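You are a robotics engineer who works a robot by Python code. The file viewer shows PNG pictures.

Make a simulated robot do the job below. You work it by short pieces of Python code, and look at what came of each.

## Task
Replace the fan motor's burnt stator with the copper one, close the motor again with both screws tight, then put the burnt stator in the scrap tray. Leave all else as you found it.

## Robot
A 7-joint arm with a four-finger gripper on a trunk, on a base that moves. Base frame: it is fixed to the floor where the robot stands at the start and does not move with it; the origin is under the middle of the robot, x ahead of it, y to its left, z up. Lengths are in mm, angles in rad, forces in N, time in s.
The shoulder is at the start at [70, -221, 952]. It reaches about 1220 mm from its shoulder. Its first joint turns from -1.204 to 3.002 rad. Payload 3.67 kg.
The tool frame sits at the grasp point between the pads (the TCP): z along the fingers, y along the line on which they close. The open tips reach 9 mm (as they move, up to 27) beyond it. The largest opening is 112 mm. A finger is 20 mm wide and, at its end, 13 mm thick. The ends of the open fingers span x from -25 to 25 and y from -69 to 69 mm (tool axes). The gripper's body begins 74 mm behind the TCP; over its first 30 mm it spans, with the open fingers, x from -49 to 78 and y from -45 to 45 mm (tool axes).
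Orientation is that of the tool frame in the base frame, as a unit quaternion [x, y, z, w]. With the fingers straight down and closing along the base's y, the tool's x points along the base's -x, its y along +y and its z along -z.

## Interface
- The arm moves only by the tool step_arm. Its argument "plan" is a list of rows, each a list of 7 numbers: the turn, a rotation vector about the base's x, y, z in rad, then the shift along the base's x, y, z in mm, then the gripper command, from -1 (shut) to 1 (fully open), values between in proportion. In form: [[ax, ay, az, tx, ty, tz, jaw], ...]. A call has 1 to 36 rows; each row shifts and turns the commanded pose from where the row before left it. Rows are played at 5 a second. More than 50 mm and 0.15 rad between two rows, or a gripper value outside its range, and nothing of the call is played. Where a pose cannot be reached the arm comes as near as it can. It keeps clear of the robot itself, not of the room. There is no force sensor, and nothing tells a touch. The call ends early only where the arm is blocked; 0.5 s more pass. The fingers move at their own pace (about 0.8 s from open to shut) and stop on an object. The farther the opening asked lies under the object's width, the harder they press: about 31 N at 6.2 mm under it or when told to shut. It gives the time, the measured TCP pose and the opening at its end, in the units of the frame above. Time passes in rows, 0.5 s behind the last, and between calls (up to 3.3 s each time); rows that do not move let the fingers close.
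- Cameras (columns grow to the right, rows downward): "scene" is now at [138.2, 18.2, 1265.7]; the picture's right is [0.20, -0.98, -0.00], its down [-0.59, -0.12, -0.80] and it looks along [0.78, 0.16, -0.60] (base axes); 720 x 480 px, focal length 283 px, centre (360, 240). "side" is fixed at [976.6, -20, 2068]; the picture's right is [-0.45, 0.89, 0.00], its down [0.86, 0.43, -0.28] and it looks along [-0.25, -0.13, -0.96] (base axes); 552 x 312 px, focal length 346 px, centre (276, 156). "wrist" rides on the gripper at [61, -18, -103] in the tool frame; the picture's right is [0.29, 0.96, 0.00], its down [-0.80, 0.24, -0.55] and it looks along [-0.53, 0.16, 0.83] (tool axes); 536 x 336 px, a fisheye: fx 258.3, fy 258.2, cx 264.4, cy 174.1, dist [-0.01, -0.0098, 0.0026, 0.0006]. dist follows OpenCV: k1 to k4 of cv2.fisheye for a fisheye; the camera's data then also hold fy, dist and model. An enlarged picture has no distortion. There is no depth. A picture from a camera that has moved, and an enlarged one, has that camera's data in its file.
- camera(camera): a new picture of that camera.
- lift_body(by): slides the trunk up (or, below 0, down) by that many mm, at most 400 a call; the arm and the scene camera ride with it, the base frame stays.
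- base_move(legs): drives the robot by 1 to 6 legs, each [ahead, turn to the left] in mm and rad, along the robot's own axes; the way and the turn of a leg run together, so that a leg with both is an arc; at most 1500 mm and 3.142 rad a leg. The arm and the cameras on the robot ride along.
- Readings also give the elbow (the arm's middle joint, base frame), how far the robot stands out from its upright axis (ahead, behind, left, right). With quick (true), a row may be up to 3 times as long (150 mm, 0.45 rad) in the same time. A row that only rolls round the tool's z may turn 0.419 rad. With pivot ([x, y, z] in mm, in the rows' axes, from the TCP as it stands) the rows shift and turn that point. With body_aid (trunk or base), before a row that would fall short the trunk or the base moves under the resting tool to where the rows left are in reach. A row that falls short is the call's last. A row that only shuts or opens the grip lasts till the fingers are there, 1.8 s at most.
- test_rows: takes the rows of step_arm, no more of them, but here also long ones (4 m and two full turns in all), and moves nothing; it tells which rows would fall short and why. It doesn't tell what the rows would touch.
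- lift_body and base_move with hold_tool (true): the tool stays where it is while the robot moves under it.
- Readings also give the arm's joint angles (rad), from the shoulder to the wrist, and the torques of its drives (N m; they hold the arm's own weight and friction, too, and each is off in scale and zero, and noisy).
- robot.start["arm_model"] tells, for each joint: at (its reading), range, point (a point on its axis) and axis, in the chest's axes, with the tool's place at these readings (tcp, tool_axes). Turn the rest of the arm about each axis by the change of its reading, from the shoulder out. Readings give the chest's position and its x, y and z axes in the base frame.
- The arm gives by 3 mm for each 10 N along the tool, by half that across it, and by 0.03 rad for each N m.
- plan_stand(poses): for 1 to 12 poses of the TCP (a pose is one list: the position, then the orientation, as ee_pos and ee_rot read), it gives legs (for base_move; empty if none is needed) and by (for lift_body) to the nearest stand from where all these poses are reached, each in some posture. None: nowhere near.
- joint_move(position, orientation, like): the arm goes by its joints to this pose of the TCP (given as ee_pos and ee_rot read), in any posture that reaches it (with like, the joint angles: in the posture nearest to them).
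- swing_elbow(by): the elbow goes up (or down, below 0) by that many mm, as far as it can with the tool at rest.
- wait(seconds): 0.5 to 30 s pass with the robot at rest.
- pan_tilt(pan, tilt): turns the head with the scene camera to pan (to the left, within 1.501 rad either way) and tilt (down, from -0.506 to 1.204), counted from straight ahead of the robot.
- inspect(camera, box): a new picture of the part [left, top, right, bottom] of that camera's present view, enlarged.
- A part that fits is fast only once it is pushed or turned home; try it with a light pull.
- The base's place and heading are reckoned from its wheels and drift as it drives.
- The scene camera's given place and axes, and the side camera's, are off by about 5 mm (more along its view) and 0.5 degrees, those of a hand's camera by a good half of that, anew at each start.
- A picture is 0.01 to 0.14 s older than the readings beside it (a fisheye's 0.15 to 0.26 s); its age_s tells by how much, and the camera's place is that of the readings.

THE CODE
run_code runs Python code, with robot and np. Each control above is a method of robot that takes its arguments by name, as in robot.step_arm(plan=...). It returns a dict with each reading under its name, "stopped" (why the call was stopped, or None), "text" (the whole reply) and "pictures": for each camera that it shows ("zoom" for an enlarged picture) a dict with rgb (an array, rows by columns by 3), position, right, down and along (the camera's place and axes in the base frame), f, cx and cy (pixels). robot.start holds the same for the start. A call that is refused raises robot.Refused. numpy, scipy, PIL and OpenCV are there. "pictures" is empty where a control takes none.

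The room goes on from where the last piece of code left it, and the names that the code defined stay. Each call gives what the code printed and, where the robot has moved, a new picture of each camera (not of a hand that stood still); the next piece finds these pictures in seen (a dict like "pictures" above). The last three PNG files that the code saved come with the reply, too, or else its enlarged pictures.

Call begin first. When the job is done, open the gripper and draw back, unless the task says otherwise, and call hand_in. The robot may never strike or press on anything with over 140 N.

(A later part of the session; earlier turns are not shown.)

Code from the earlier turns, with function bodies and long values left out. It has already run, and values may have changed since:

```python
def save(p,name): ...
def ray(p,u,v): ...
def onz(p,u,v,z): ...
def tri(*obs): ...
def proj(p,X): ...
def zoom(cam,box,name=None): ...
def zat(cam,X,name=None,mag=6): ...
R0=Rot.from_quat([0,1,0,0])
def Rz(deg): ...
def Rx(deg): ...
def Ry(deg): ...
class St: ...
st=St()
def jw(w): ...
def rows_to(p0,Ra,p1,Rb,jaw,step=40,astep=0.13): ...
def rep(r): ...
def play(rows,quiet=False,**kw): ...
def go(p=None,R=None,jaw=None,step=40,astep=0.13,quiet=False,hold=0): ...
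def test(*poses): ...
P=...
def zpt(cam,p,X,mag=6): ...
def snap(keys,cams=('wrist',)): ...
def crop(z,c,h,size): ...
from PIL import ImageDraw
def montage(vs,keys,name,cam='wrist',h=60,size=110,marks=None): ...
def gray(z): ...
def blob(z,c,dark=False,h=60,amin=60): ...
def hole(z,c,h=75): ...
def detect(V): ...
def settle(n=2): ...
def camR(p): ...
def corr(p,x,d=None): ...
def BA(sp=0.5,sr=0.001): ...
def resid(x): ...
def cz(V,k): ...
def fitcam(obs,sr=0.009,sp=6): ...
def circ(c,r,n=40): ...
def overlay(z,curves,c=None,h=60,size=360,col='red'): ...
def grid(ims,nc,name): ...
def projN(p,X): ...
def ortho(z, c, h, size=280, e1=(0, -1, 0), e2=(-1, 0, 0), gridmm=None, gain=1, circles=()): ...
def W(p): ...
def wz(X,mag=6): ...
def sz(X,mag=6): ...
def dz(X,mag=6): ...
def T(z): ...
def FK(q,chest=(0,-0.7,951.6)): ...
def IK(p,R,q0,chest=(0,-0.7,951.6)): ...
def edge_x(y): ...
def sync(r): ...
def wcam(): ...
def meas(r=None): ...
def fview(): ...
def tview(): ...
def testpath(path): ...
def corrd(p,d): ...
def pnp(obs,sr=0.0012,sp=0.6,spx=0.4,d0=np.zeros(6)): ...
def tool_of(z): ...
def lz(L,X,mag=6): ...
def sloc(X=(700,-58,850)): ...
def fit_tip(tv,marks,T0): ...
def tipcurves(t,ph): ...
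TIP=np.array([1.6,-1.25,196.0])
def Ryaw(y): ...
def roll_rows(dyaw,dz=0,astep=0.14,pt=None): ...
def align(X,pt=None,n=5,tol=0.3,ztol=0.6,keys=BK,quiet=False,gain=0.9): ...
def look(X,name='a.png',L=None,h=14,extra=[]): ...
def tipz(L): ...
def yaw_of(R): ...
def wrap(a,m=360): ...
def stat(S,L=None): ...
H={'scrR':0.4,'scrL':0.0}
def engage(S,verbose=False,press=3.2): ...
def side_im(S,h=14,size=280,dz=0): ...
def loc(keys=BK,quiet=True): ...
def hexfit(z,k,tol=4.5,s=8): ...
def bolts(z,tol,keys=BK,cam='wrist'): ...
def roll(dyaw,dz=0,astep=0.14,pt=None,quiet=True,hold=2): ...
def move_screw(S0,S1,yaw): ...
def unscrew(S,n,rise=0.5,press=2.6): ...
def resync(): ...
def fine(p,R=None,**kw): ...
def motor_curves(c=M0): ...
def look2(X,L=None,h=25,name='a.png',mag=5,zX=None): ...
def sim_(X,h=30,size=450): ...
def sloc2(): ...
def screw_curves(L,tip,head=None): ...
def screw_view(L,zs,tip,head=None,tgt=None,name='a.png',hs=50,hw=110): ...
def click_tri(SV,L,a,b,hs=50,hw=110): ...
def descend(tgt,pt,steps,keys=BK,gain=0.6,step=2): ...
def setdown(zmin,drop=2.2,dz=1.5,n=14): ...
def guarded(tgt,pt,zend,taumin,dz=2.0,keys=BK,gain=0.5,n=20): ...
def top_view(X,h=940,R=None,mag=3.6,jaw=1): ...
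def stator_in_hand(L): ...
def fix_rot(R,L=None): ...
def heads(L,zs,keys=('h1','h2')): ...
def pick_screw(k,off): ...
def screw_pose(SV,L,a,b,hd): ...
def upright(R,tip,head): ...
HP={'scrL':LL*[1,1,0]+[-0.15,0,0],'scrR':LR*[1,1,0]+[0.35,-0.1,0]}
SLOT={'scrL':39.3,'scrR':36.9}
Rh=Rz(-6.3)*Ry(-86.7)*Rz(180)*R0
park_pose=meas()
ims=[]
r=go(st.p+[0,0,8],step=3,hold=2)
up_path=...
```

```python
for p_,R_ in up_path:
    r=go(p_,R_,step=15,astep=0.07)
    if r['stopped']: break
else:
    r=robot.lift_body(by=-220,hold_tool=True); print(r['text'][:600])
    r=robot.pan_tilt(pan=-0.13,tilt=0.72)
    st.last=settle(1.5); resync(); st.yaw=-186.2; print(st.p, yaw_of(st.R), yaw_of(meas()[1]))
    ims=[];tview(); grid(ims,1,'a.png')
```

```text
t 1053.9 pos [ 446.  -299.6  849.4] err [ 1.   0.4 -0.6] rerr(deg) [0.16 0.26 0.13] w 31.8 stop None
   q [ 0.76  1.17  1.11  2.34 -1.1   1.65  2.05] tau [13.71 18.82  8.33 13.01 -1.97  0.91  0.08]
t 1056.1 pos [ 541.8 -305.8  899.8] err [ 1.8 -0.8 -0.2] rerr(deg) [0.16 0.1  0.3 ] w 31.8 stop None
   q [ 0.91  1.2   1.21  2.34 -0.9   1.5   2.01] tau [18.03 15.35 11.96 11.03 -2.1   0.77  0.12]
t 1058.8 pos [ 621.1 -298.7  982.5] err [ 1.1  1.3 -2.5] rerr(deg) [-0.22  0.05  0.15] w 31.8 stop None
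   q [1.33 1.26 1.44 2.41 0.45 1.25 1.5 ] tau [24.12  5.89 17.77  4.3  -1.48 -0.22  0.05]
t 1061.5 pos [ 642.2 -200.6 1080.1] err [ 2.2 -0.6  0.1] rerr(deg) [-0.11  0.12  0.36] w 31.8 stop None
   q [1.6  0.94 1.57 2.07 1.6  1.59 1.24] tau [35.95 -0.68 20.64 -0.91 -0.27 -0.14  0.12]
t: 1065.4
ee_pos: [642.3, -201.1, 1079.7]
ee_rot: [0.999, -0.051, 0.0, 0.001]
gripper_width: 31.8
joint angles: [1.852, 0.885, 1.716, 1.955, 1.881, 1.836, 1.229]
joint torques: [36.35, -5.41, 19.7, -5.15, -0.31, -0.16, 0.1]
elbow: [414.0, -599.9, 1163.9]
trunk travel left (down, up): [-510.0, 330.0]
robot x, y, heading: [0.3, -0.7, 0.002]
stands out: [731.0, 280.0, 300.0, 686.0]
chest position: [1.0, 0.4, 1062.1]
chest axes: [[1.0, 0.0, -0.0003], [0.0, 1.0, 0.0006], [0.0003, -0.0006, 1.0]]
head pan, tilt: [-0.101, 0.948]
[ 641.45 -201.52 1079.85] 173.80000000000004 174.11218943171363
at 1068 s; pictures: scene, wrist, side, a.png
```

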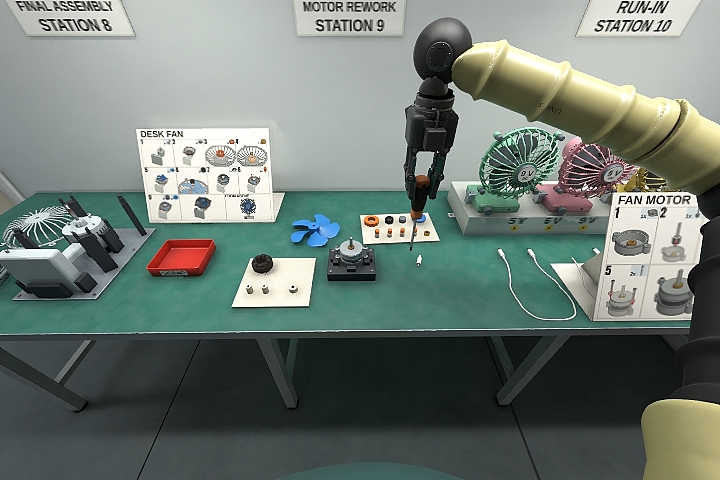

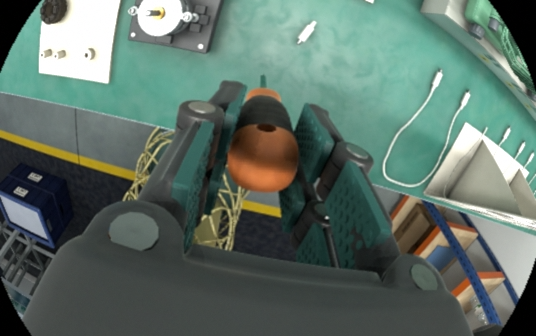

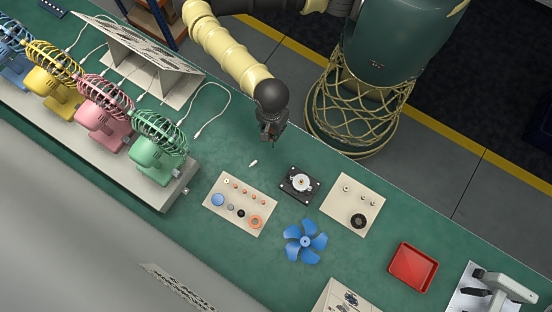

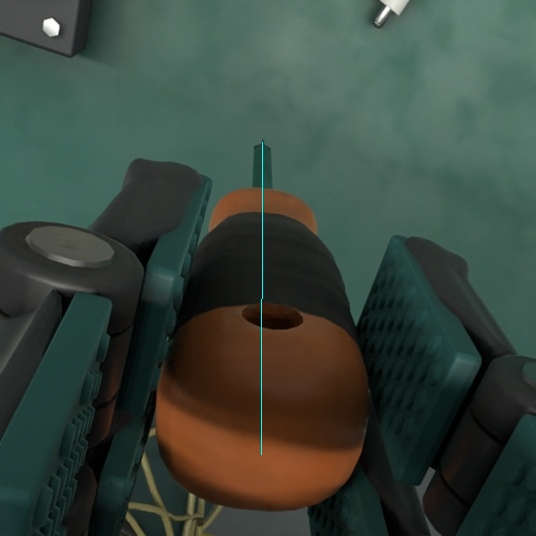

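```python
go([690,-140,1068],step=20); st.last=settle(1)
tv=[];ims=[]
T0=np.array([0,-0.5,195.])
print(st.yaw)
TIP_old=TIP.copy()
for k,yw in enumerate([-186.2,-96.2,-6.2,-231.2]):
    if abs(yw-st.yaw)>0.1: roll(yw-st.yaw,pt=T0)
    st.last=settle(0.7)
    L=loc(quiet=False); z=sloc(); tv.append((L,z)); X0=L.p+L.R.apply(T0)
    ims.append(ortho(z,X0,12,300,e1=(0,-1,0),e2=(0,0,-1),gridmm=4,gain=1.5)); print(X0,z['n'],z['res'])
grid(ims,4,'a.png')
```

```text
t 1069.3 pos [ 690.4 -138.2 1066.4] err [ 0.4  1.8 -1.6] rerr(deg) [-0.11  0.01  0.36] w 31.8 stop None
   q [1.93 0.74 1.56 1.84 1.89 1.72 1.22] tau [40.15 -5.76 20.86 -5.7  -0.28 -0.12  0.12]
-186.2
loc [ 689.08 -138.53 1066.67] ['b1', 'b2', 'b4'] res 0.06 d [-0.01  0.04  0.02] [ 0.1  -0.57  0.52] ee [690.3, -138.3, 1066.5]
[ 688.83 -138.27  871.67] 4 0.14411869631754826
loc [ 690.45 -139.34 1067.34] ['b3', 'b4'] res 0.15 d [-0.04  0.01  0.06] [-0.64  0.11 -0.09] ee [689.8, -137.8, 1067.8]
[ 690.59 -139.76  872.34] 4 0.1077986590722162
loc [ 690.19 -137.71 1068.28] ['b1', 'b2', 'b3'] res 0.03 d [0.05 0.01 0.02] [0.67 0.22 0.87] ee [691.3, -138.9, 1068.3]
[ 690.69 -138.37  873.29] 4 0.08928468869311246
loc [ 689.62 -139.25 1068.41] ['b1', 'b4'] res 0.15 d [-0.03 -0.02 -0.08] [ 0.46  1.   -0.86] ee [689.5, -137.4, 1067.7]
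[ 689.64 -138.26  873.41] 4 0.12240001747721863
at 1086 s; pictures: scene, wrist, side, a.png
```

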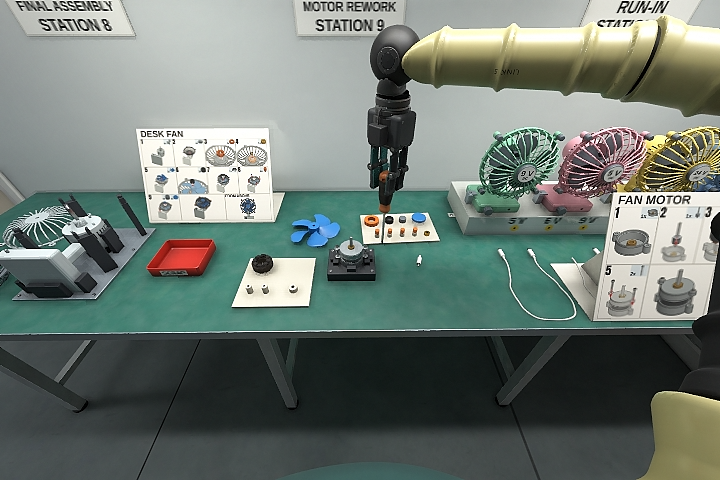

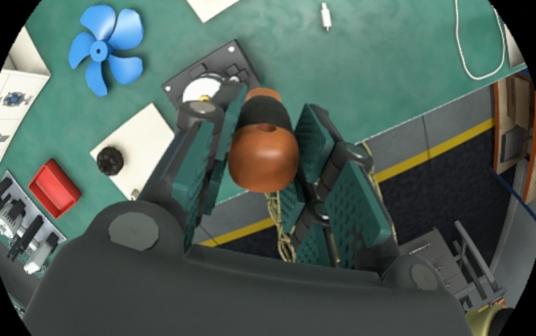

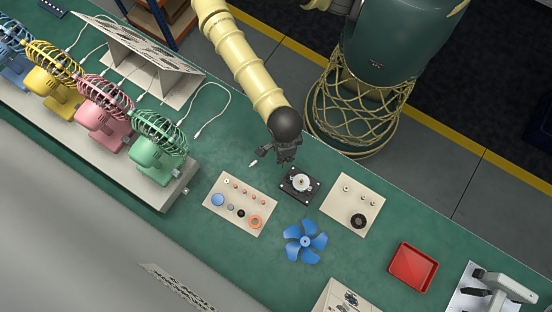

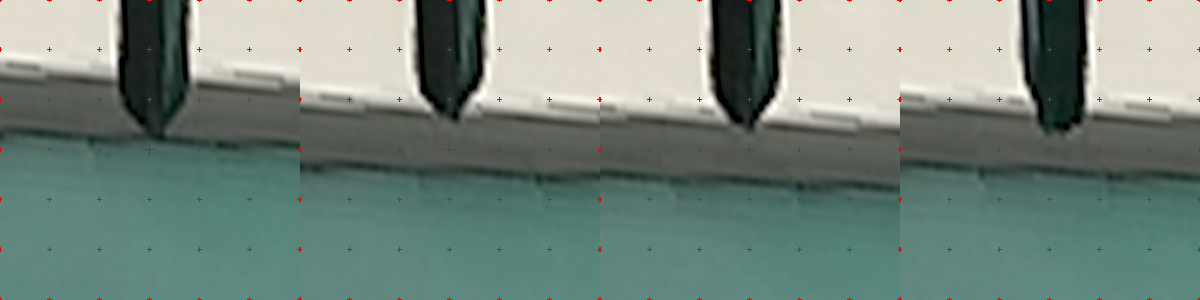

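```python
t=fit_tip(tv,[(156.5,139),(153,124),(148,130),(159,None)],T0)
z=T(zoom('wrist',[243,62,283,102]))
ims=[overlay(z,[])]
for ph in (-10,0):
    im=overlay(z,[]); dd=ImageDraw.Draw(im)
    for c in tipcurves(t,ph): dd.line([tuple(proj(z,x)) for x in c],fill='red')
    ims.append(im)
grid(ims,3,'a.png')
```

```text
[ -0.05  -0.12 193.6    0.62] [ 0.13 -0.17 -0.02  0.12 -0.    0.04 -0.13  0.08]
at 1086 s; pictures: a.png
```

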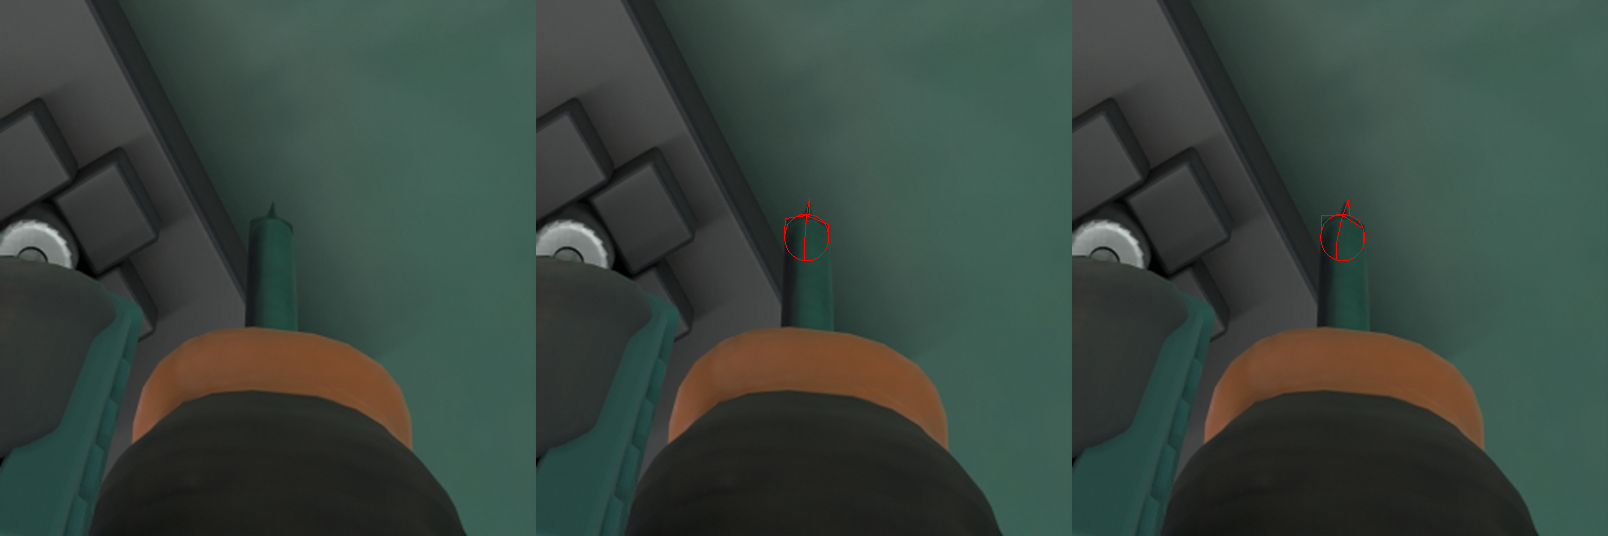

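```python
TIP=np.array([-0.05,-0.12,193.6])
print(H,SLOT,HP,P['scrL'],P['scrR'])
go(st.p+[0,0,8],quiet=True)
roll(26.9-st.yaw); resync()
S='scrR'
go([HP[S][0],HP[S][1],P[S][2]+H[S]+10+TIP[2]],step=15); st.last=settle(1)
L=align(np.r_[HP[S][:2],P[S][2]+H[S]+5],n=3,tol=0.4)
ims=[side_im(S,dz=4), overlay(lz(L,P[S]+[0,0,4],6),[])]
grid(ims,2,'a.png')
```

```text
{'scrR': 3.6, 'scrL': 3.7} {'scrL': 39.3, 'scrR': 36.9} {'scrL': array([705.  , -20.56,   0.  ]), 'scrR': array([697.35, -96.32,   0.  ])} [705.3 -20.4 863.4] [696.9 -95.9 863.4]
t 1094.4 pos [ 695.   -95.2 1068.9] err [-2.35  1.12 -1.7 ] rerr(deg) [0.45 0.11 0.28] w 31.8 stop None
   q [ 1.89  0.67  1.61  1.8   1.88  1.74 -2.45] tau [41.67 -4.46 21.08 -5.33 -0.3  -0.13  0.02]
  align 0 [ 1.71 -1.98 -4.66] ['b2', 'b3', 'b4'] tilt [-0.09  0.4 ]
  align 1 [-0.25 -0.3  -1.16] ['b2', 'b3', 'b4'] tilt [-0.04  0.51]
  align 2 [-0.91  0.59 -0.12] ['b2', 'b3', 'b4'] tilt [-0.11  0.39]
  align 3 [-0.32 -0.03  0.42] ['b2', 'b3', 'b4'] tilt [-0.12  0.48]
at 1097 s; pictures: scene, wrist, side, a.png
```

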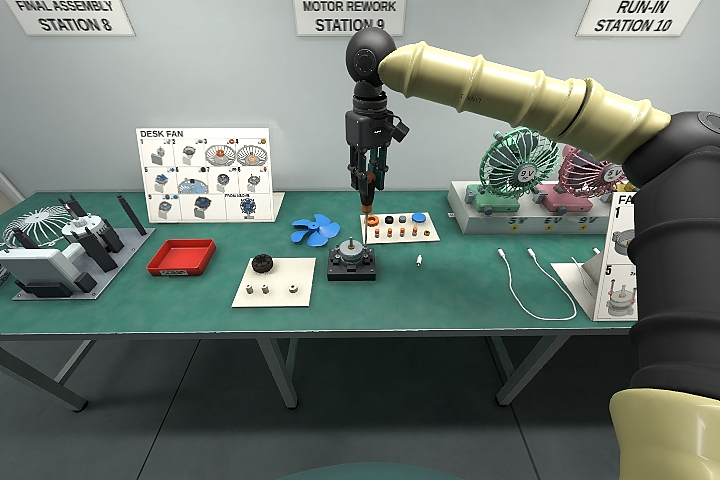

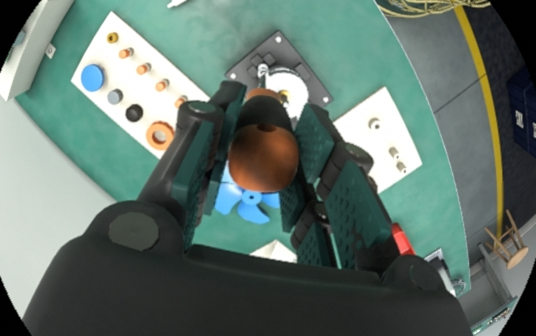

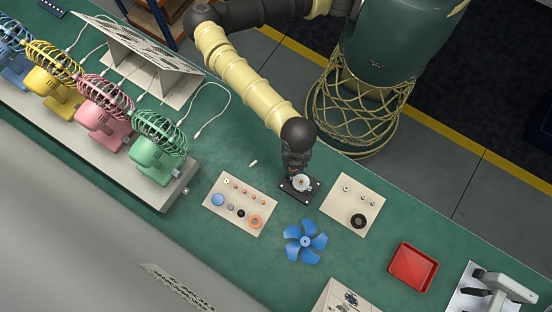

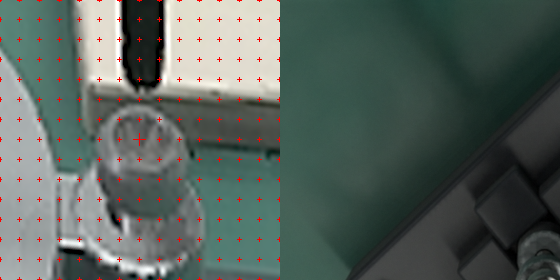

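```python
H={'scrR':3.8,'scrL':3.8}
XY={S:(P[S][:2]+HP[S][:2])/2 for S in H}
def engage2(S,press=2.6,tol=0.5):
    X=np.r_[XY[S],P[S][2]+H[S]+2.5]
    L=align(X,n=3,tol=tol,ztol=0.9,quiet=True); e=L.e
    go(st.p+[0,0,e[2]-6.3-press],step=2,quiet=True,hold=1)
    L=loc(); dep=tipz(L)[2]-P[S][2]-H[S]
    print(' engage err',e,'depth %.1f'%dep,'n',L.n,'tau1',st.last['joint torques'][0])
    return L,dep
def stat(S,L=None):
    L=L or loc(); r=st.last
    print('yaw %.0f'%st.yaw,'lag %.2f'%wrap(yaw_of(L.R)-yaw_of(st.R)),'tip',tipz(L)-P[S],'cmdz %.1f'%(st.p[2]-TIP[2]-P[S][2]),'n',L.n,'w',r['gripper_width'],'tau',np.array(r['joint torques']))
    return L
stat(S)
L,dep=engage2(S,press=2.0); stat(S,L)
look(P[S]+[0,0,3.8],L=L)
```

```text
yaw 27 lag 0.25 tip [ 0.76 -0.4   8.21] cmdz 8.2 n 3 w 31.8 tau [42.06 -4.09 21.02 -5.6  -0.2  -0.09  0.07]
 engage err [-0.32 -0.1  -0.47] depth -4.2 n 3 tau1 39.42
yaw 27 lag 0.26 tip [ 0.69 -0.35 -0.44] cmdz -2.4 n 3 w 31.8 tau [39.42 -4.04 19.26 -4.76 -0.19 -0.33  0.05]
at 1101 s; pictures: scene, wrist, side, a.png
```

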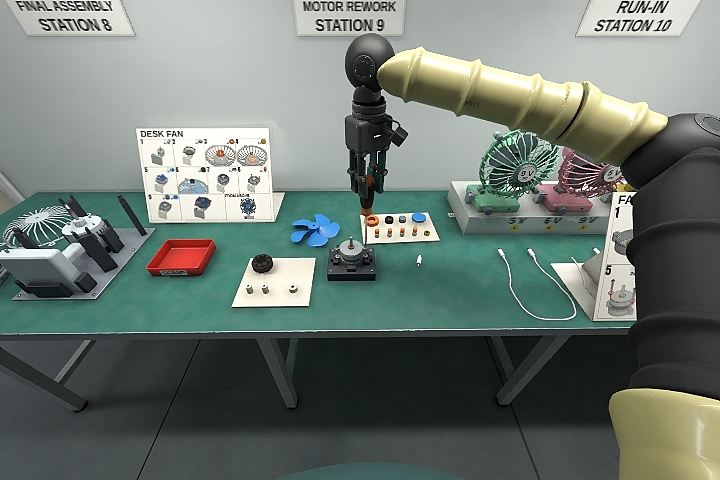

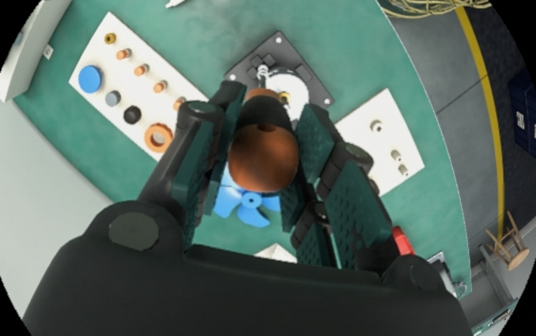

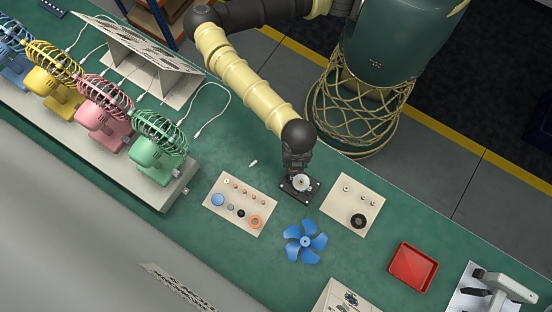

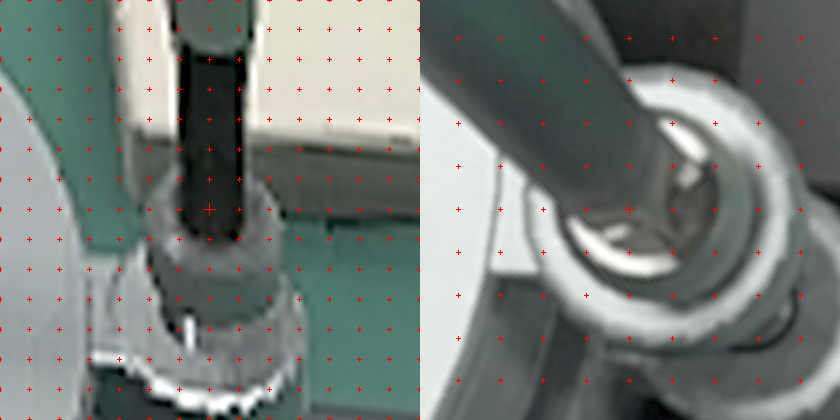

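```python
go(st.p+[0,0,-0.8],quiet=True)
for a in (95,90,90):
    roll(-a,dz=-0.17); L=stat(S)
NT={'scrR':0.75,'scrL':0}
ims=[side_im(S,dz=2)]
go(st.p+[0,0,10.5],step=3.5,quiet=True,hold=1); ims.append(side_im(S,dz=2)); L=stat(S)
grid(ims,2,'a.png')
```

```text
yaw -68 lag 0.12 tip [ 0.71 -1.2  -0.59] cmdz -3.3 n 2 w 31.8 tau [38.78 -6.72 18.6  -6.49 -0.16 -0.08  0.12]
yaw -158 lag 0.12 tip [-1.02 -0.97 -0.66] cmdz -3.5 n 2 w 31.8 tau [37.11 -6.47 17.03 -7.21 -0.37  0.38  0.13]
yaw -248 lag -0.01 tip [-0.14  0.09 -0.6 ] cmdz -3.7 n 3 w 31.8 tau [36.25 -7.3  15.84 -8.64 -0.33  0.04  0.15]
yaw -248 lag 0.10 tip [-1.26 -0.52  6.61] cmdz 6.8 n 3 w 31.8 tau [ 39.55  -6.42  18.96 -10.1   -0.19  -0.06   0.09]
at 1112 s; pictures: scene, wrist, side, a.png
```

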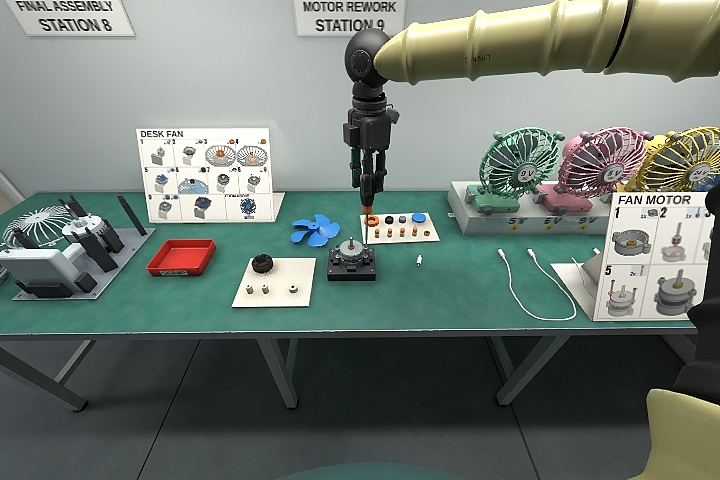

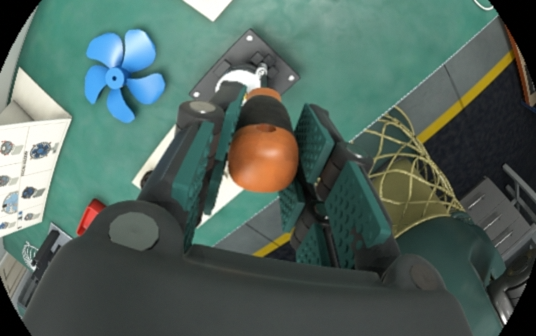

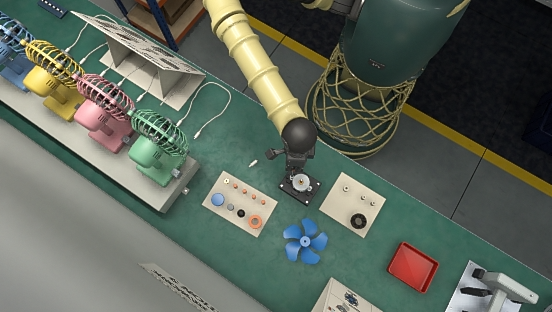

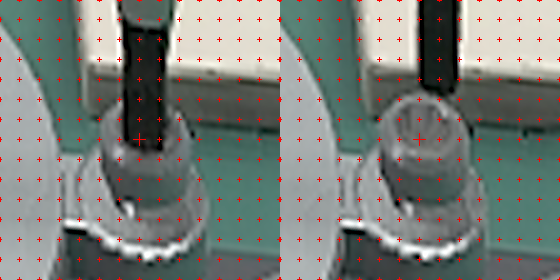

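```python
def screw_in(S,n,press=2.8,parts=(275,),lift=10.5):
    ims=[]
    for i in range(n):
        roll(sum(parts)); L,dep=engage2(S,press=press)
        if dep>-2.8: print('not seated'); ims.append(side_im(S)); break
        z0=tipz(L)[2]; stop=False
        for a in parts:
            roll(-a,dz=-0.5*a/275); L=stat(S)
            if st.last['joint torques'][6]>0.3: stop=True; print('torque!'); break
        NT[S]+=0.75; H[S]=tipz(L)[2]-P[S][2]+4.1
        print('turns',NT[S],'H meas %.2f'%H[S],'sank %.2f'%(z0-tipz(L)[2]))
        if stop: break
        go(st.p+[0,0,lift],step=3.5,quiet=True,hold=1); ims.append(side_im(S,dz=2))
    if ims: grid(ims,min(4,len(ims)),'a.png')
H[S]=3.5
screw_in(S,2,parts=(140,135))
```

```text
engage err [ 0.1  -0.19  0.28] depth -3.2 n 3 tau1 38.71
yaw -113 lag 0.30 tip [-1.22 -2.2  -1.38] cmdz -4.2 n 2 w 31.8 tau [36.38 -4.68 17.32 -6.11 -0.35  0.3   0.05]
yaw -248 lag 0.13 tip [-0.91  0.26 -1.25] cmdz -4.5 n 3 w 31.8 tau [36.33 -5.98 15.97 -8.23  0.03  0.58  0.13]
turns 1.5 H meas 2.85 sank 1.52
 engage err [ 0.15 -0.27 -0.35] depth -4.3 n 3 tau1 39.54
yaw -113 lag 0.24 tip [-0.17 -1.53 -2.09] cmdz -4.9 n 2 w 31.8 tau [39.17 -5.04 17.92 -6.6  -0.79  0.34  0.15]
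yaw -248 lag 0.18 tip [-0.44 -0.4  -2.08] cmdz -5.1 n 3 w 31.8 tau [37.14 -6.78 16.51 -7.79 -0.54  0.1   0.18]
turns 2.25 H meas 2.02 sank 0.64
at 1151 s; pictures: scene, wrist, side, a.png
```

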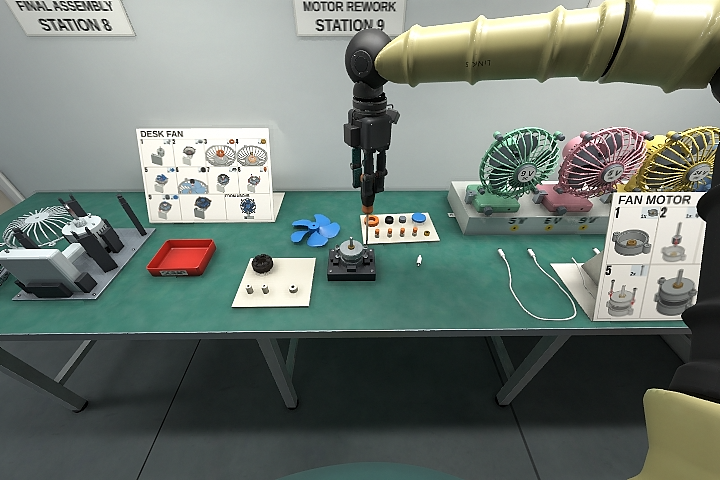

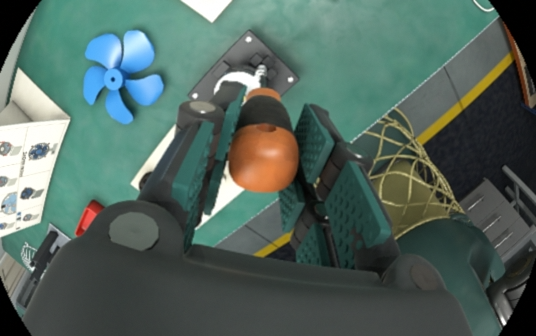

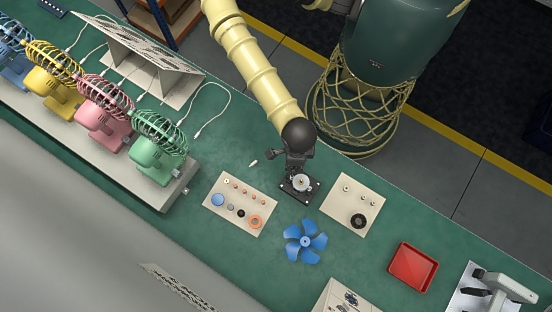

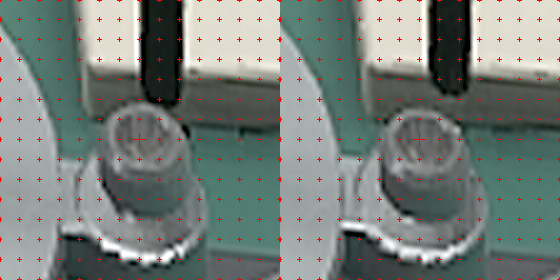

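```python
H[S]=2.2
screw_in(S,2,parts=(95,90,90))
```

```text
engage err [ 0.06 -0.15 -0.02] depth -3.9 n 3 tau1 37.53
yaw -68 lag 0.48 tip [ 0.61 -0.84 -2.16] cmdz -6.9 n 2 w 31.8 tau [38.36 -4.64 17.92 -5.2  -0.49  0.25  0.18]
yaw -158 lag 0.34 tip [-0.94 -1.1  -2.37] cmdz -7.1 n 2 w 31.8 tau [37.27 -5.46 17.3  -6.34 -0.46  0.28  0.14]
yaw -248 lag 0.31 tip [-0.72 -0.72 -2.37] cmdz -7.2 n 3 w 31.8 tau [35.67 -7.56 16.41 -8.2  -0.07  0.35  0.08]
turns 3.0 H meas 1.73 sank 0.68
 engage err [1.3  0.19 0.1 ] depth -4.6 n 3 tau1 38.23
yaw -68 lag 0.21 tip [ 0.47 -0.82 -2.86] cmdz -7.0 n 2 w 31.8 tau [38.77 -6.12 18.47 -6.12 -0.17 -0.08  0.12]
yaw -158 lag 0.39 tip [-1.63 -1.45 -2.68] cmdz -7.1 n 2 w 31.8 tau [38.8  -5.44 17.39 -7.68 -0.76  0.23  0.12]
yaw -248 lag 0.30 tip [-0.82  0.6  -3.02] cmdz -7.3 n 3 w 31.8 tau [34.38 -7.36 15.3  -8.13 -0.28  0.51  0.16]
turns 3.75 H meas 1.08 sank 0.17
at 1192 s; pictures: scene, wrist, side, a.png
```

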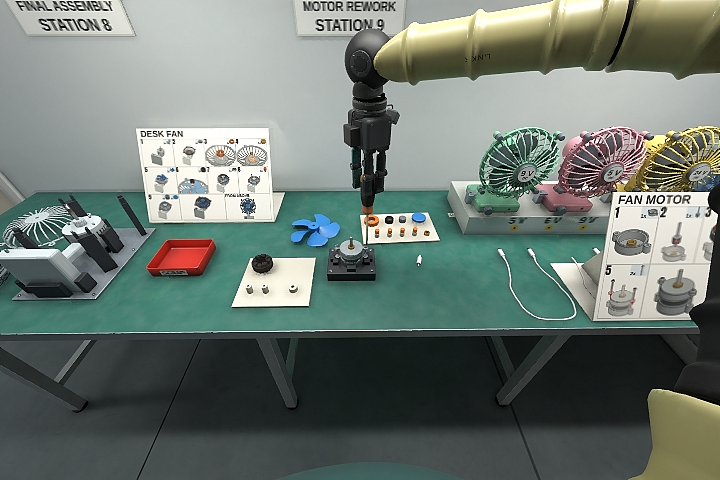

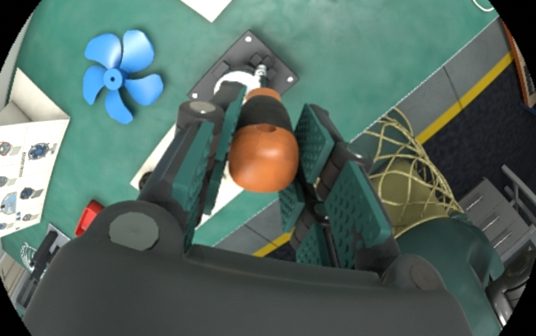

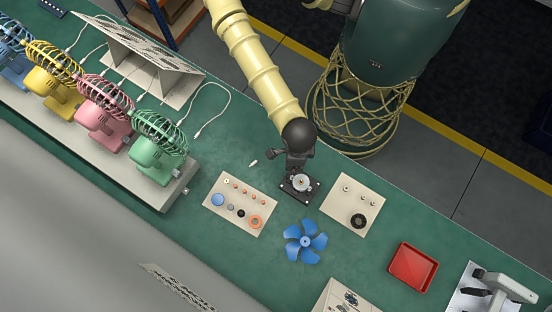

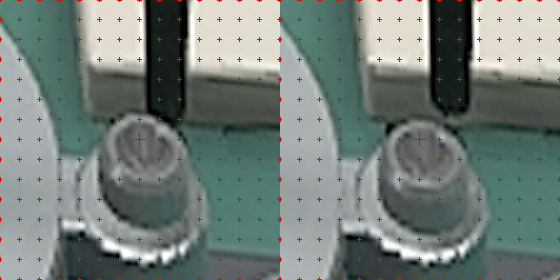

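```python
def goto_screw(S1,yaw):
    resync(); go(np.r_[st.p[:2],915+TIP[2]],step=15,quiet=True)
    roll(yaw-st.yaw,hold=0)
    go(np.r_[XY[S1],915+TIP[2]],step=20,quiet=True,hold=2); st.last=settle(0.7)
    L=loc(); X=np.r_[XY[S1],P[S1][2]+H[S1]+12]; go(st.p+X-tipz(L),step=10,quiet=True,hold=2)
    L=loc(); X=np.r_[XY[S1],P[S1][2]+H[S1]+4]; go(st.p+X-tipz(L),step=3,quiet=True,hold=2)
    return align(X,n=3,tol=0.5,ztol=0.9)
S='scrL'
L=goto_screw(S,29.3); stat(S,L)
look(P[S]+[0,0,3.8],L=L)
```

```text
align 0 [0.02 0.19 0.42] ['b2', 'b4'] tilt [0.18 0.34]
yaw 29 lag 0.47 tip [-0.17 -0.27  7.38] cmdz 8.5 n 2 w 31.8 tau [43.36 -3.15 20.89 -6.72 -0.21  0.02  0.1 ]
at 1205 s; pictures: scene, wrist, side, a.png
```

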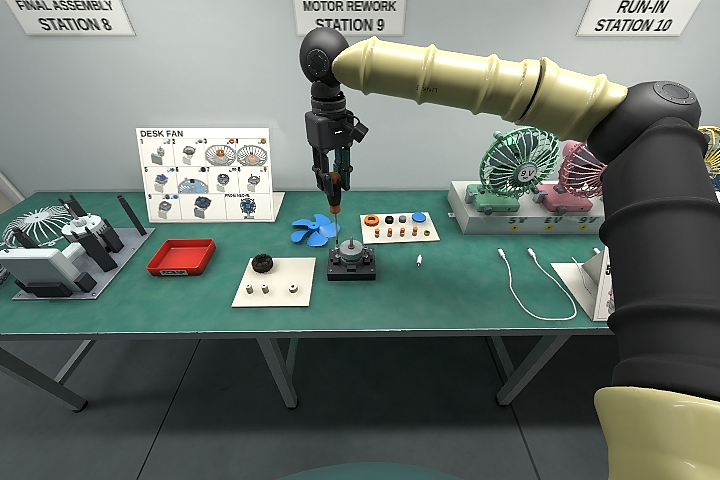

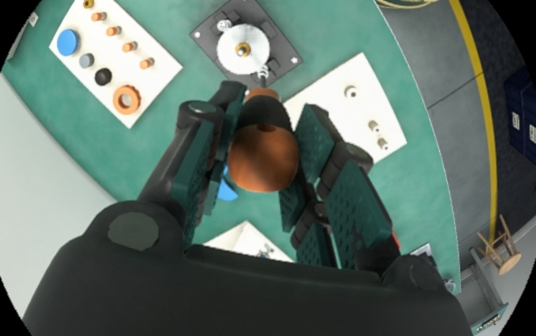

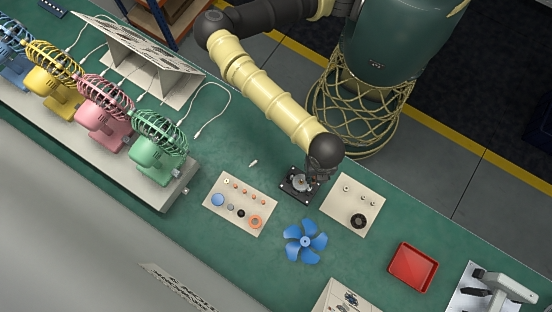

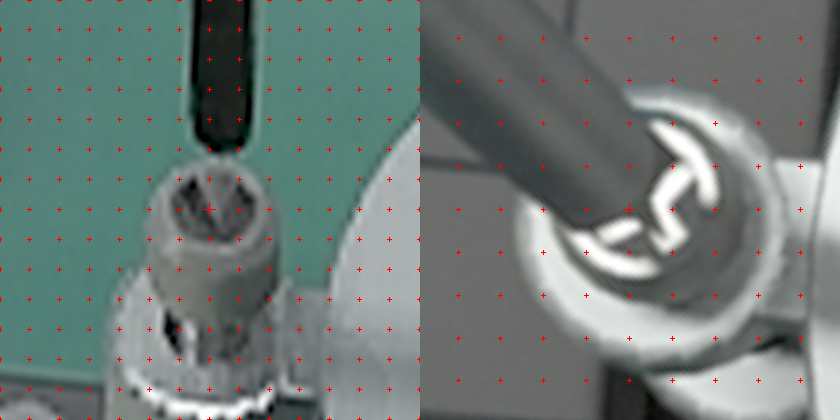

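```python
def lift_clear(S,L,clear=4.0):
    # command so that the free tip ends 'clear' mm above the head
    ztip_cmd=st.p[2]-TIP[2]
    go(st.p+[0,0,max(9.5,P[S][2]+H[S]+clear-ztip_cmd)],step=3.5,quiet=True,hold=1)
def screw_in(S,n,press=2.6,parts=(275,),back=True,taumax=0.28):
    ims=[]
    for i in range(n):
        if back or i>0: roll(sum(parts))
        L,dep=engage2(S,press=press)
        if dep>-2.8: print('not seated'); ims.append(side_im(S)); break
        z0=tipz(L)[2]; stop=False
        for a in parts:
            roll(-a,dz=-0.5*a/275); L=stat(S)
            if st.last['joint torques'][6]>taumax: stop=True; print('torque!'); break
        NT[S]+=0.75; H[S]=0.5*(tipz(L)[2]-P[S][2]+4.1)+0.5*(H[S]-0.52)
        print('turns',NT[S],'H est %.2f'%H[S],'sank %.2f'%(z0-tipz(L)[2]))
        if stop: break
        lift_clear(S,L); ims.append(side_im(S,dz=2))
    if ims: grid(ims,min(4,len(ims)),'a.png')
screw_in(S,2,parts=(95,90,90),back=False)
```

```text
engage err [0.1  0.38 0.03] depth -3.8 n 2 tau1 39.09
yaw -66 lag 0.56 tip [ 0.58  0.   -0.12] cmdz -2.6 n 3 w 31.8 tau [39.44 -2.85 17.89 -6.72  0.08  0.52  0.09]
yaw -156 lag 0.50 tip [-2.44 -0.79 -0.17] cmdz -2.7 n 3 w 31.8 tau [37.11 -3.76 16.32 -8.53 -0.1  -0.02  0.05]
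yaw -246 lag 0.43 tip [-1.38  0.58 -0.77] cmdz -2.9 n 2 w 31.8 tau [ 34.36  -3.36  12.95 -10.05   0.09   0.84   0.06]
turns 0.75 H est 3.30 sank 0.82
 engage err [ 0.2  -0.09 -0.68] depth -3.8 n 2 tau1 39.75
yaw -66 lag 0.61 tip [ 0.6  -0.47 -0.88] cmdz -3.8 n 3 w 31.8 tau [39.23 -3.42 17.88 -6.65 -0.23 -0.23  0.1 ]
yaw -156 lag 0.63 tip [-0.7  -0.94 -0.72] cmdz -4.0 n 3 w 31.8 tau [38.59 -3.92 16.28 -8.35 -0.35 -0.15  0.15]
yaw -246 lag 0.79 tip [-0.89 -0.02 -1.26] cmdz -4.1 n 2 w 31.8 tau [ 36.34  -2.6   13.35 -10.12  -0.43  -0.11   0.13]
turns 1.5 H est 2.81 sank 0.77
at 1238 s; pictures: scene, wrist, side, a.png
```

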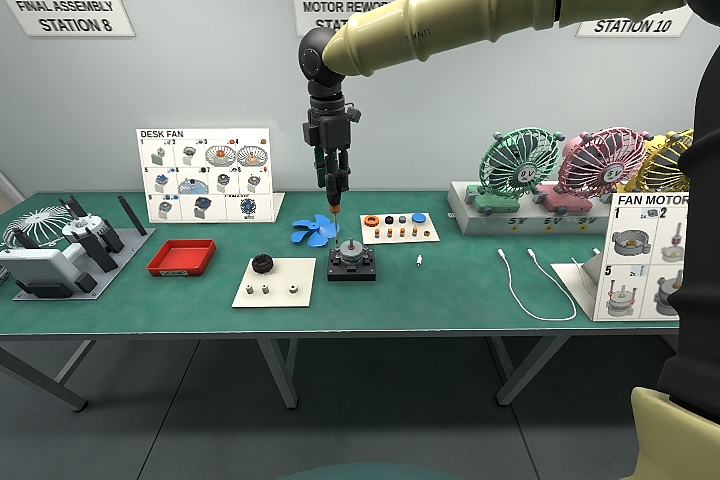

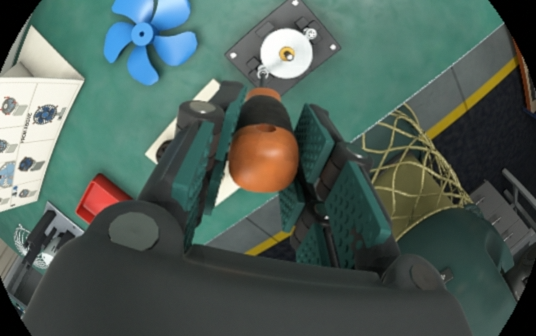

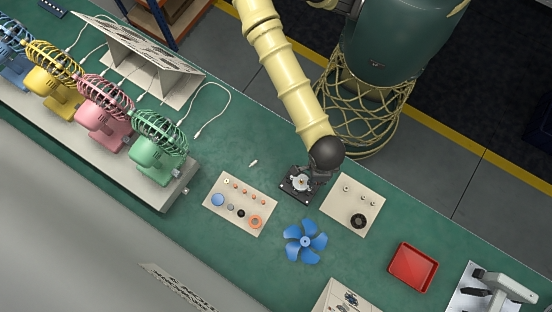

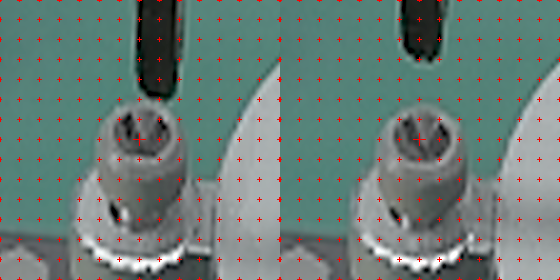

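```python
screw_in(S,3,parts=(95,90,90))
```

```text
engage err [ 0.2  -0.43 -0.21] depth -3.2 n 2 tau1 40.04
yaw -66 lag 0.54 tip [ 0.53 -1.03 -1.49] cmdz -4.1 n 3 w 31.8 tau [39.85 -3.3  18.26 -6.85 -0.22  0.15  0.08]
yaw -156 lag 0.50 tip [-1.3  -0.89 -1.68] cmdz -4.3 n 3 w 31.8 tau [38.68 -2.74 17.32 -8.73 -0.34  0.07  0.07]
yaw -246 lag 0.50 tip [-1.13  0.53 -2.24] cmdz -4.4 n 2 w 31.8 tau [ 36.51  -2.66  14.49 -10.33  -0.27   0.58   0.08]
turns 2.25 H est 2.08 sank 1.82
 engage err [-0.28  0.16 -0.15] depth -3.8 n 2 tau1 42.94
yaw -66 lag 0.84 tip [ 0.75 -1.91 -2.29] cmdz -4.6 n 3 w 31.8 tau [40.46 -3.27 18.13 -6.75 -0.31  0.12  0.08]
yaw -156 lag 0.60 tip [-1.87 -1.22 -2.36] cmdz -4.8 n 3 w 31.8 tau [41.04 -3.17 17.85 -9.21 -0.44  0.63  0.06]
yaw -246 lag 0.67 tip [-1.36  0.46 -2.55] cmdz -4.9 n 2 w 31.8 tau [ 39.23  -2.86  15.95 -10.2    0.03   0.63   0.16]
turns 3.0 H est 1.55 sank 0.80
 engage err [ 0.1   0.44 -0.11] depth -3.6 n 2 tau1 41.85
yaw -66 lag 0.72 tip [ 0.55 -0.88 -2.49] cmdz -6.8 n 3 w 31.8 tau [39.44 -3.01 17.24 -5.98 -0.46  0.48  0.16]
yaw -156 lag 0.66 tip [-2.47 -1.01 -2.93] cmdz -7.0 n 3 w 31.8 tau [38.24 -3.47 16.84 -8.   -0.33  0.42  0.07]
yaw -246 lag 0.51 tip [-1.23 -0.31 -3.34] cmdz -7.1 n 2 w 31.8 tau [36.89 -2.63 15.16 -9.58 -0.16  0.58  0.07]
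turns 3.75 H est 0.89 sank 1.28
at 1297 s; pictures: scene, wrist, side, a.png
```

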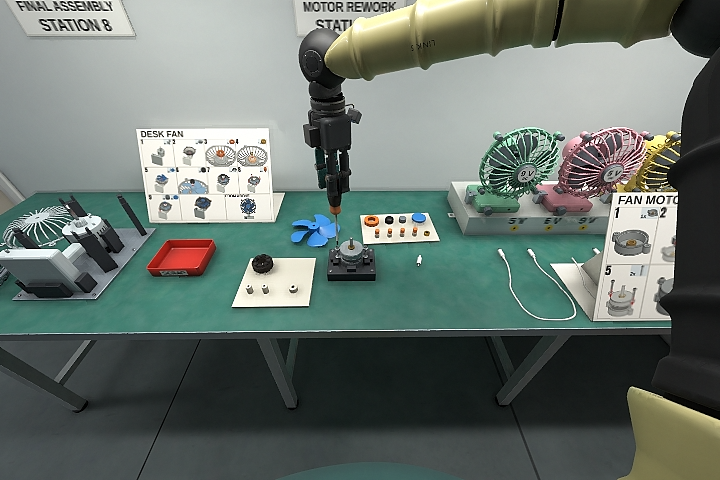

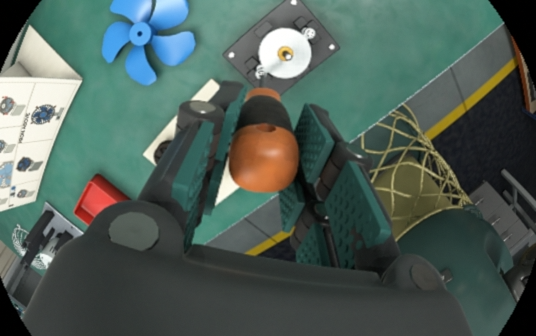

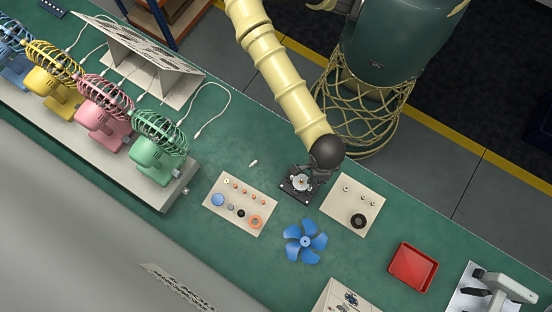

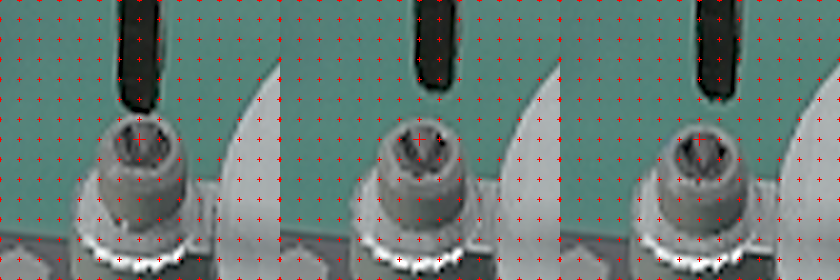

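```python
def tau7(n=3): 
    return float(np.mean([robot.wait(seconds=0.5)['joint torques'][6] for i in range(n)]))
def snug(S,ymin,da=13,thr=0.21):
    out=[]
    while st.yaw>ymin+0.1:
        a=min(da,st.yaw-ymin); r=roll(-a,dz=-0.7*a/360,hold=0); t=r['joint torques'][6]
        if t>thr-0.04: t=(t+3*tau7(3))/4
        out.append('%.0f:%.2f'%(st.yaw,t))
        if t>thr or r['gripper_width']<31 or r['stopped']: print(' '.join(out)); return True
    print(' '.join(out)); return False
roll(275); L,dep=engage2(S,press=3.0)
if dep<-2.8:
    hit=snug(S,st.yaw-275); L=stat(S); print(hit)
    ims=[side_im(S,dz=2)]; tview(); grid(ims,2,'a.png')
```

```text
engage err [-0.29  0.16  0.29] depth -3.7 n 2 tau1 41.16
16:0.09 3:0.02 -10:0.16 -23:0.12 -36:0.07 -49:0.01 -62:0.15 -75:0.11 -88:0.05 -101:0.11 -114:0.04 -127:0.03 -140:0.00 -153:-0.02 -166:0.00 -179:0.11 -192:0.09 -205:0.12 -218:0.08 -231:0.06 -244:0.07 -246:0.16
yaw -246 lag 0.95 tip [-0.78 -0.03 -3.55] cmdz -8.1 n 2 w 31.8 tau [ 38.21  -2.92  15.48 -10.07  -0.75  -0.22   0.16]
False
at 1324 s; pictures: scene, wrist, side, a.png
```

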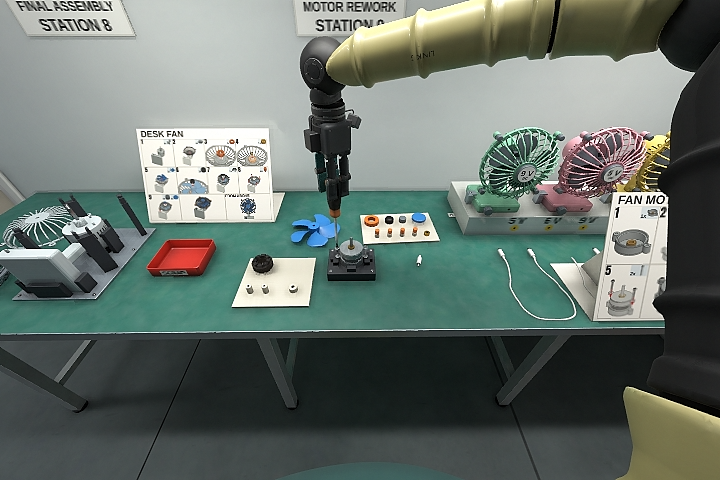

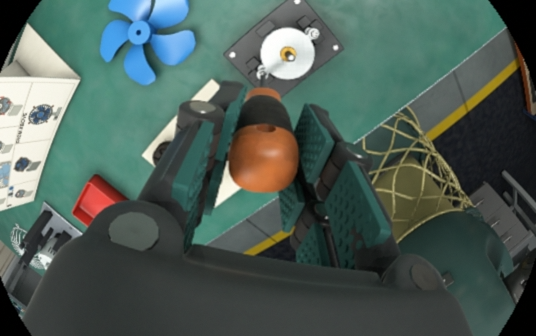

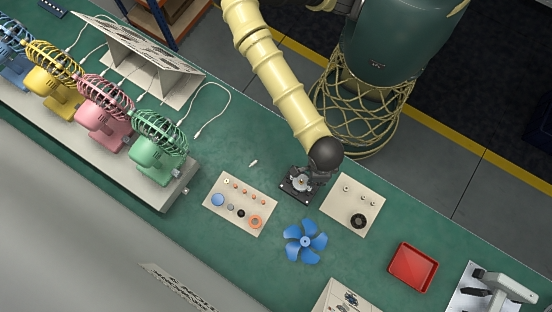

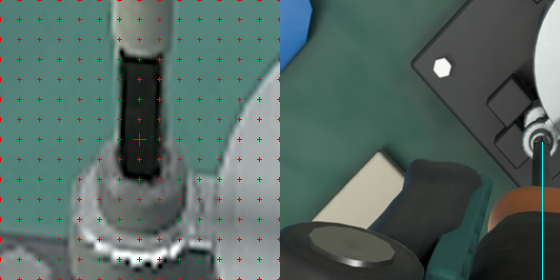

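```python
NT[S]=4.5; H[S]=0.5
lift_clear(S,L); roll(275); L,dep=engage2(S,press=3.0)
if dep<-2.8:
    hit=snug(S,st.yaw-275,da=11); L=stat(S); print(hit)
    ims=[side_im(S,dz=2)]; tview(); grid(ims,2,'a.png')
```

```text
engage err [-0.32 -0.11  0.28] depth -4.1 n 2 tau1 42.05
18:0.06 7:0.15 -4:0.13 -15:0.12 -26:0.10 -37:0.08 -48:-0.01 -59:0.03 -70:0.15 -81:0.12 -92:0.10 -103:0.13 -114:0.06 -125:0.10 -136:0.07 -147:0.06 -158:0.10 -169:0.04 -180:0.13 -191:0.06 -202:0.08 -213:0.09 -224:0.01 -235:0.14 -246:0.12
yaw -246 lag 0.61 tip [-0.81  1.51 -4.25] cmdz -9.2 n 1 w 31.8 tau [38.22 -3.06 16.15 -9.48 -0.31  0.04  0.12]
False
at 1355 s; pictures: scene, wrist, side, a.png
```

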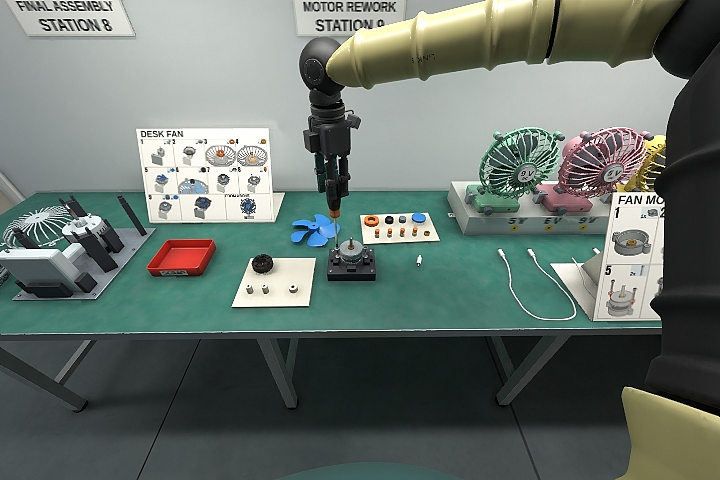

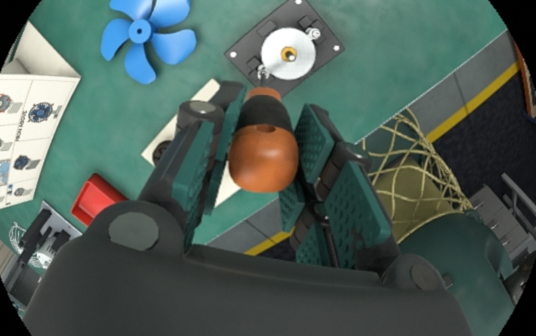

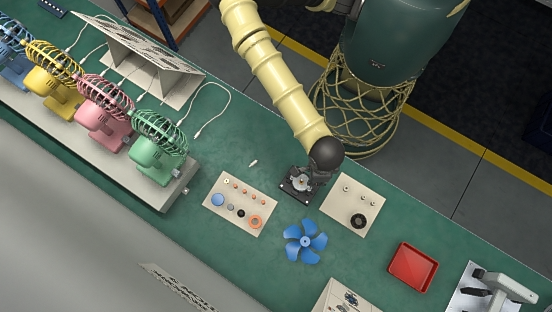

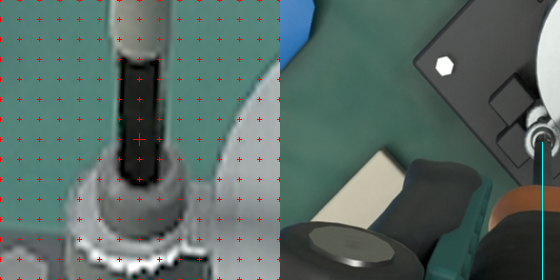

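```python
NT[S]=5.25; H[S]=0.05
lift_clear(S,L); ims=[side_im(S,dz=0)]; roll(275); L,dep=engage2(S,press=3.0)
if dep<-2.8:
    hit=snug(S,st.yaw-275,da=9); L=stat(S); print(hit)
    ims+=[side_im(S,dz=0)]; tview(); grid(ims,3,'a.png')
```

```text
engage err [-0.43 -0.14 -0.51] depth -4.3 n 2 tau1 40.6
20:0.11 11:0.11 2:0.16 -7:0.14 -16:0.10 -25:0.13 -34:0.21 -43:0.13 -52:0.20 -61:0.13 -70:0.15 -79:0.22
yaw -79 lag 1.06 tip [ 1.01 -1.38 -4.75] cmdz -10.0 n 2 w 31.8 tau [39.02 -2.66 17.48 -4.92 -0.03  0.29  0.27]
True
at 1380 s; pictures: scene, wrist, side, a.png
```

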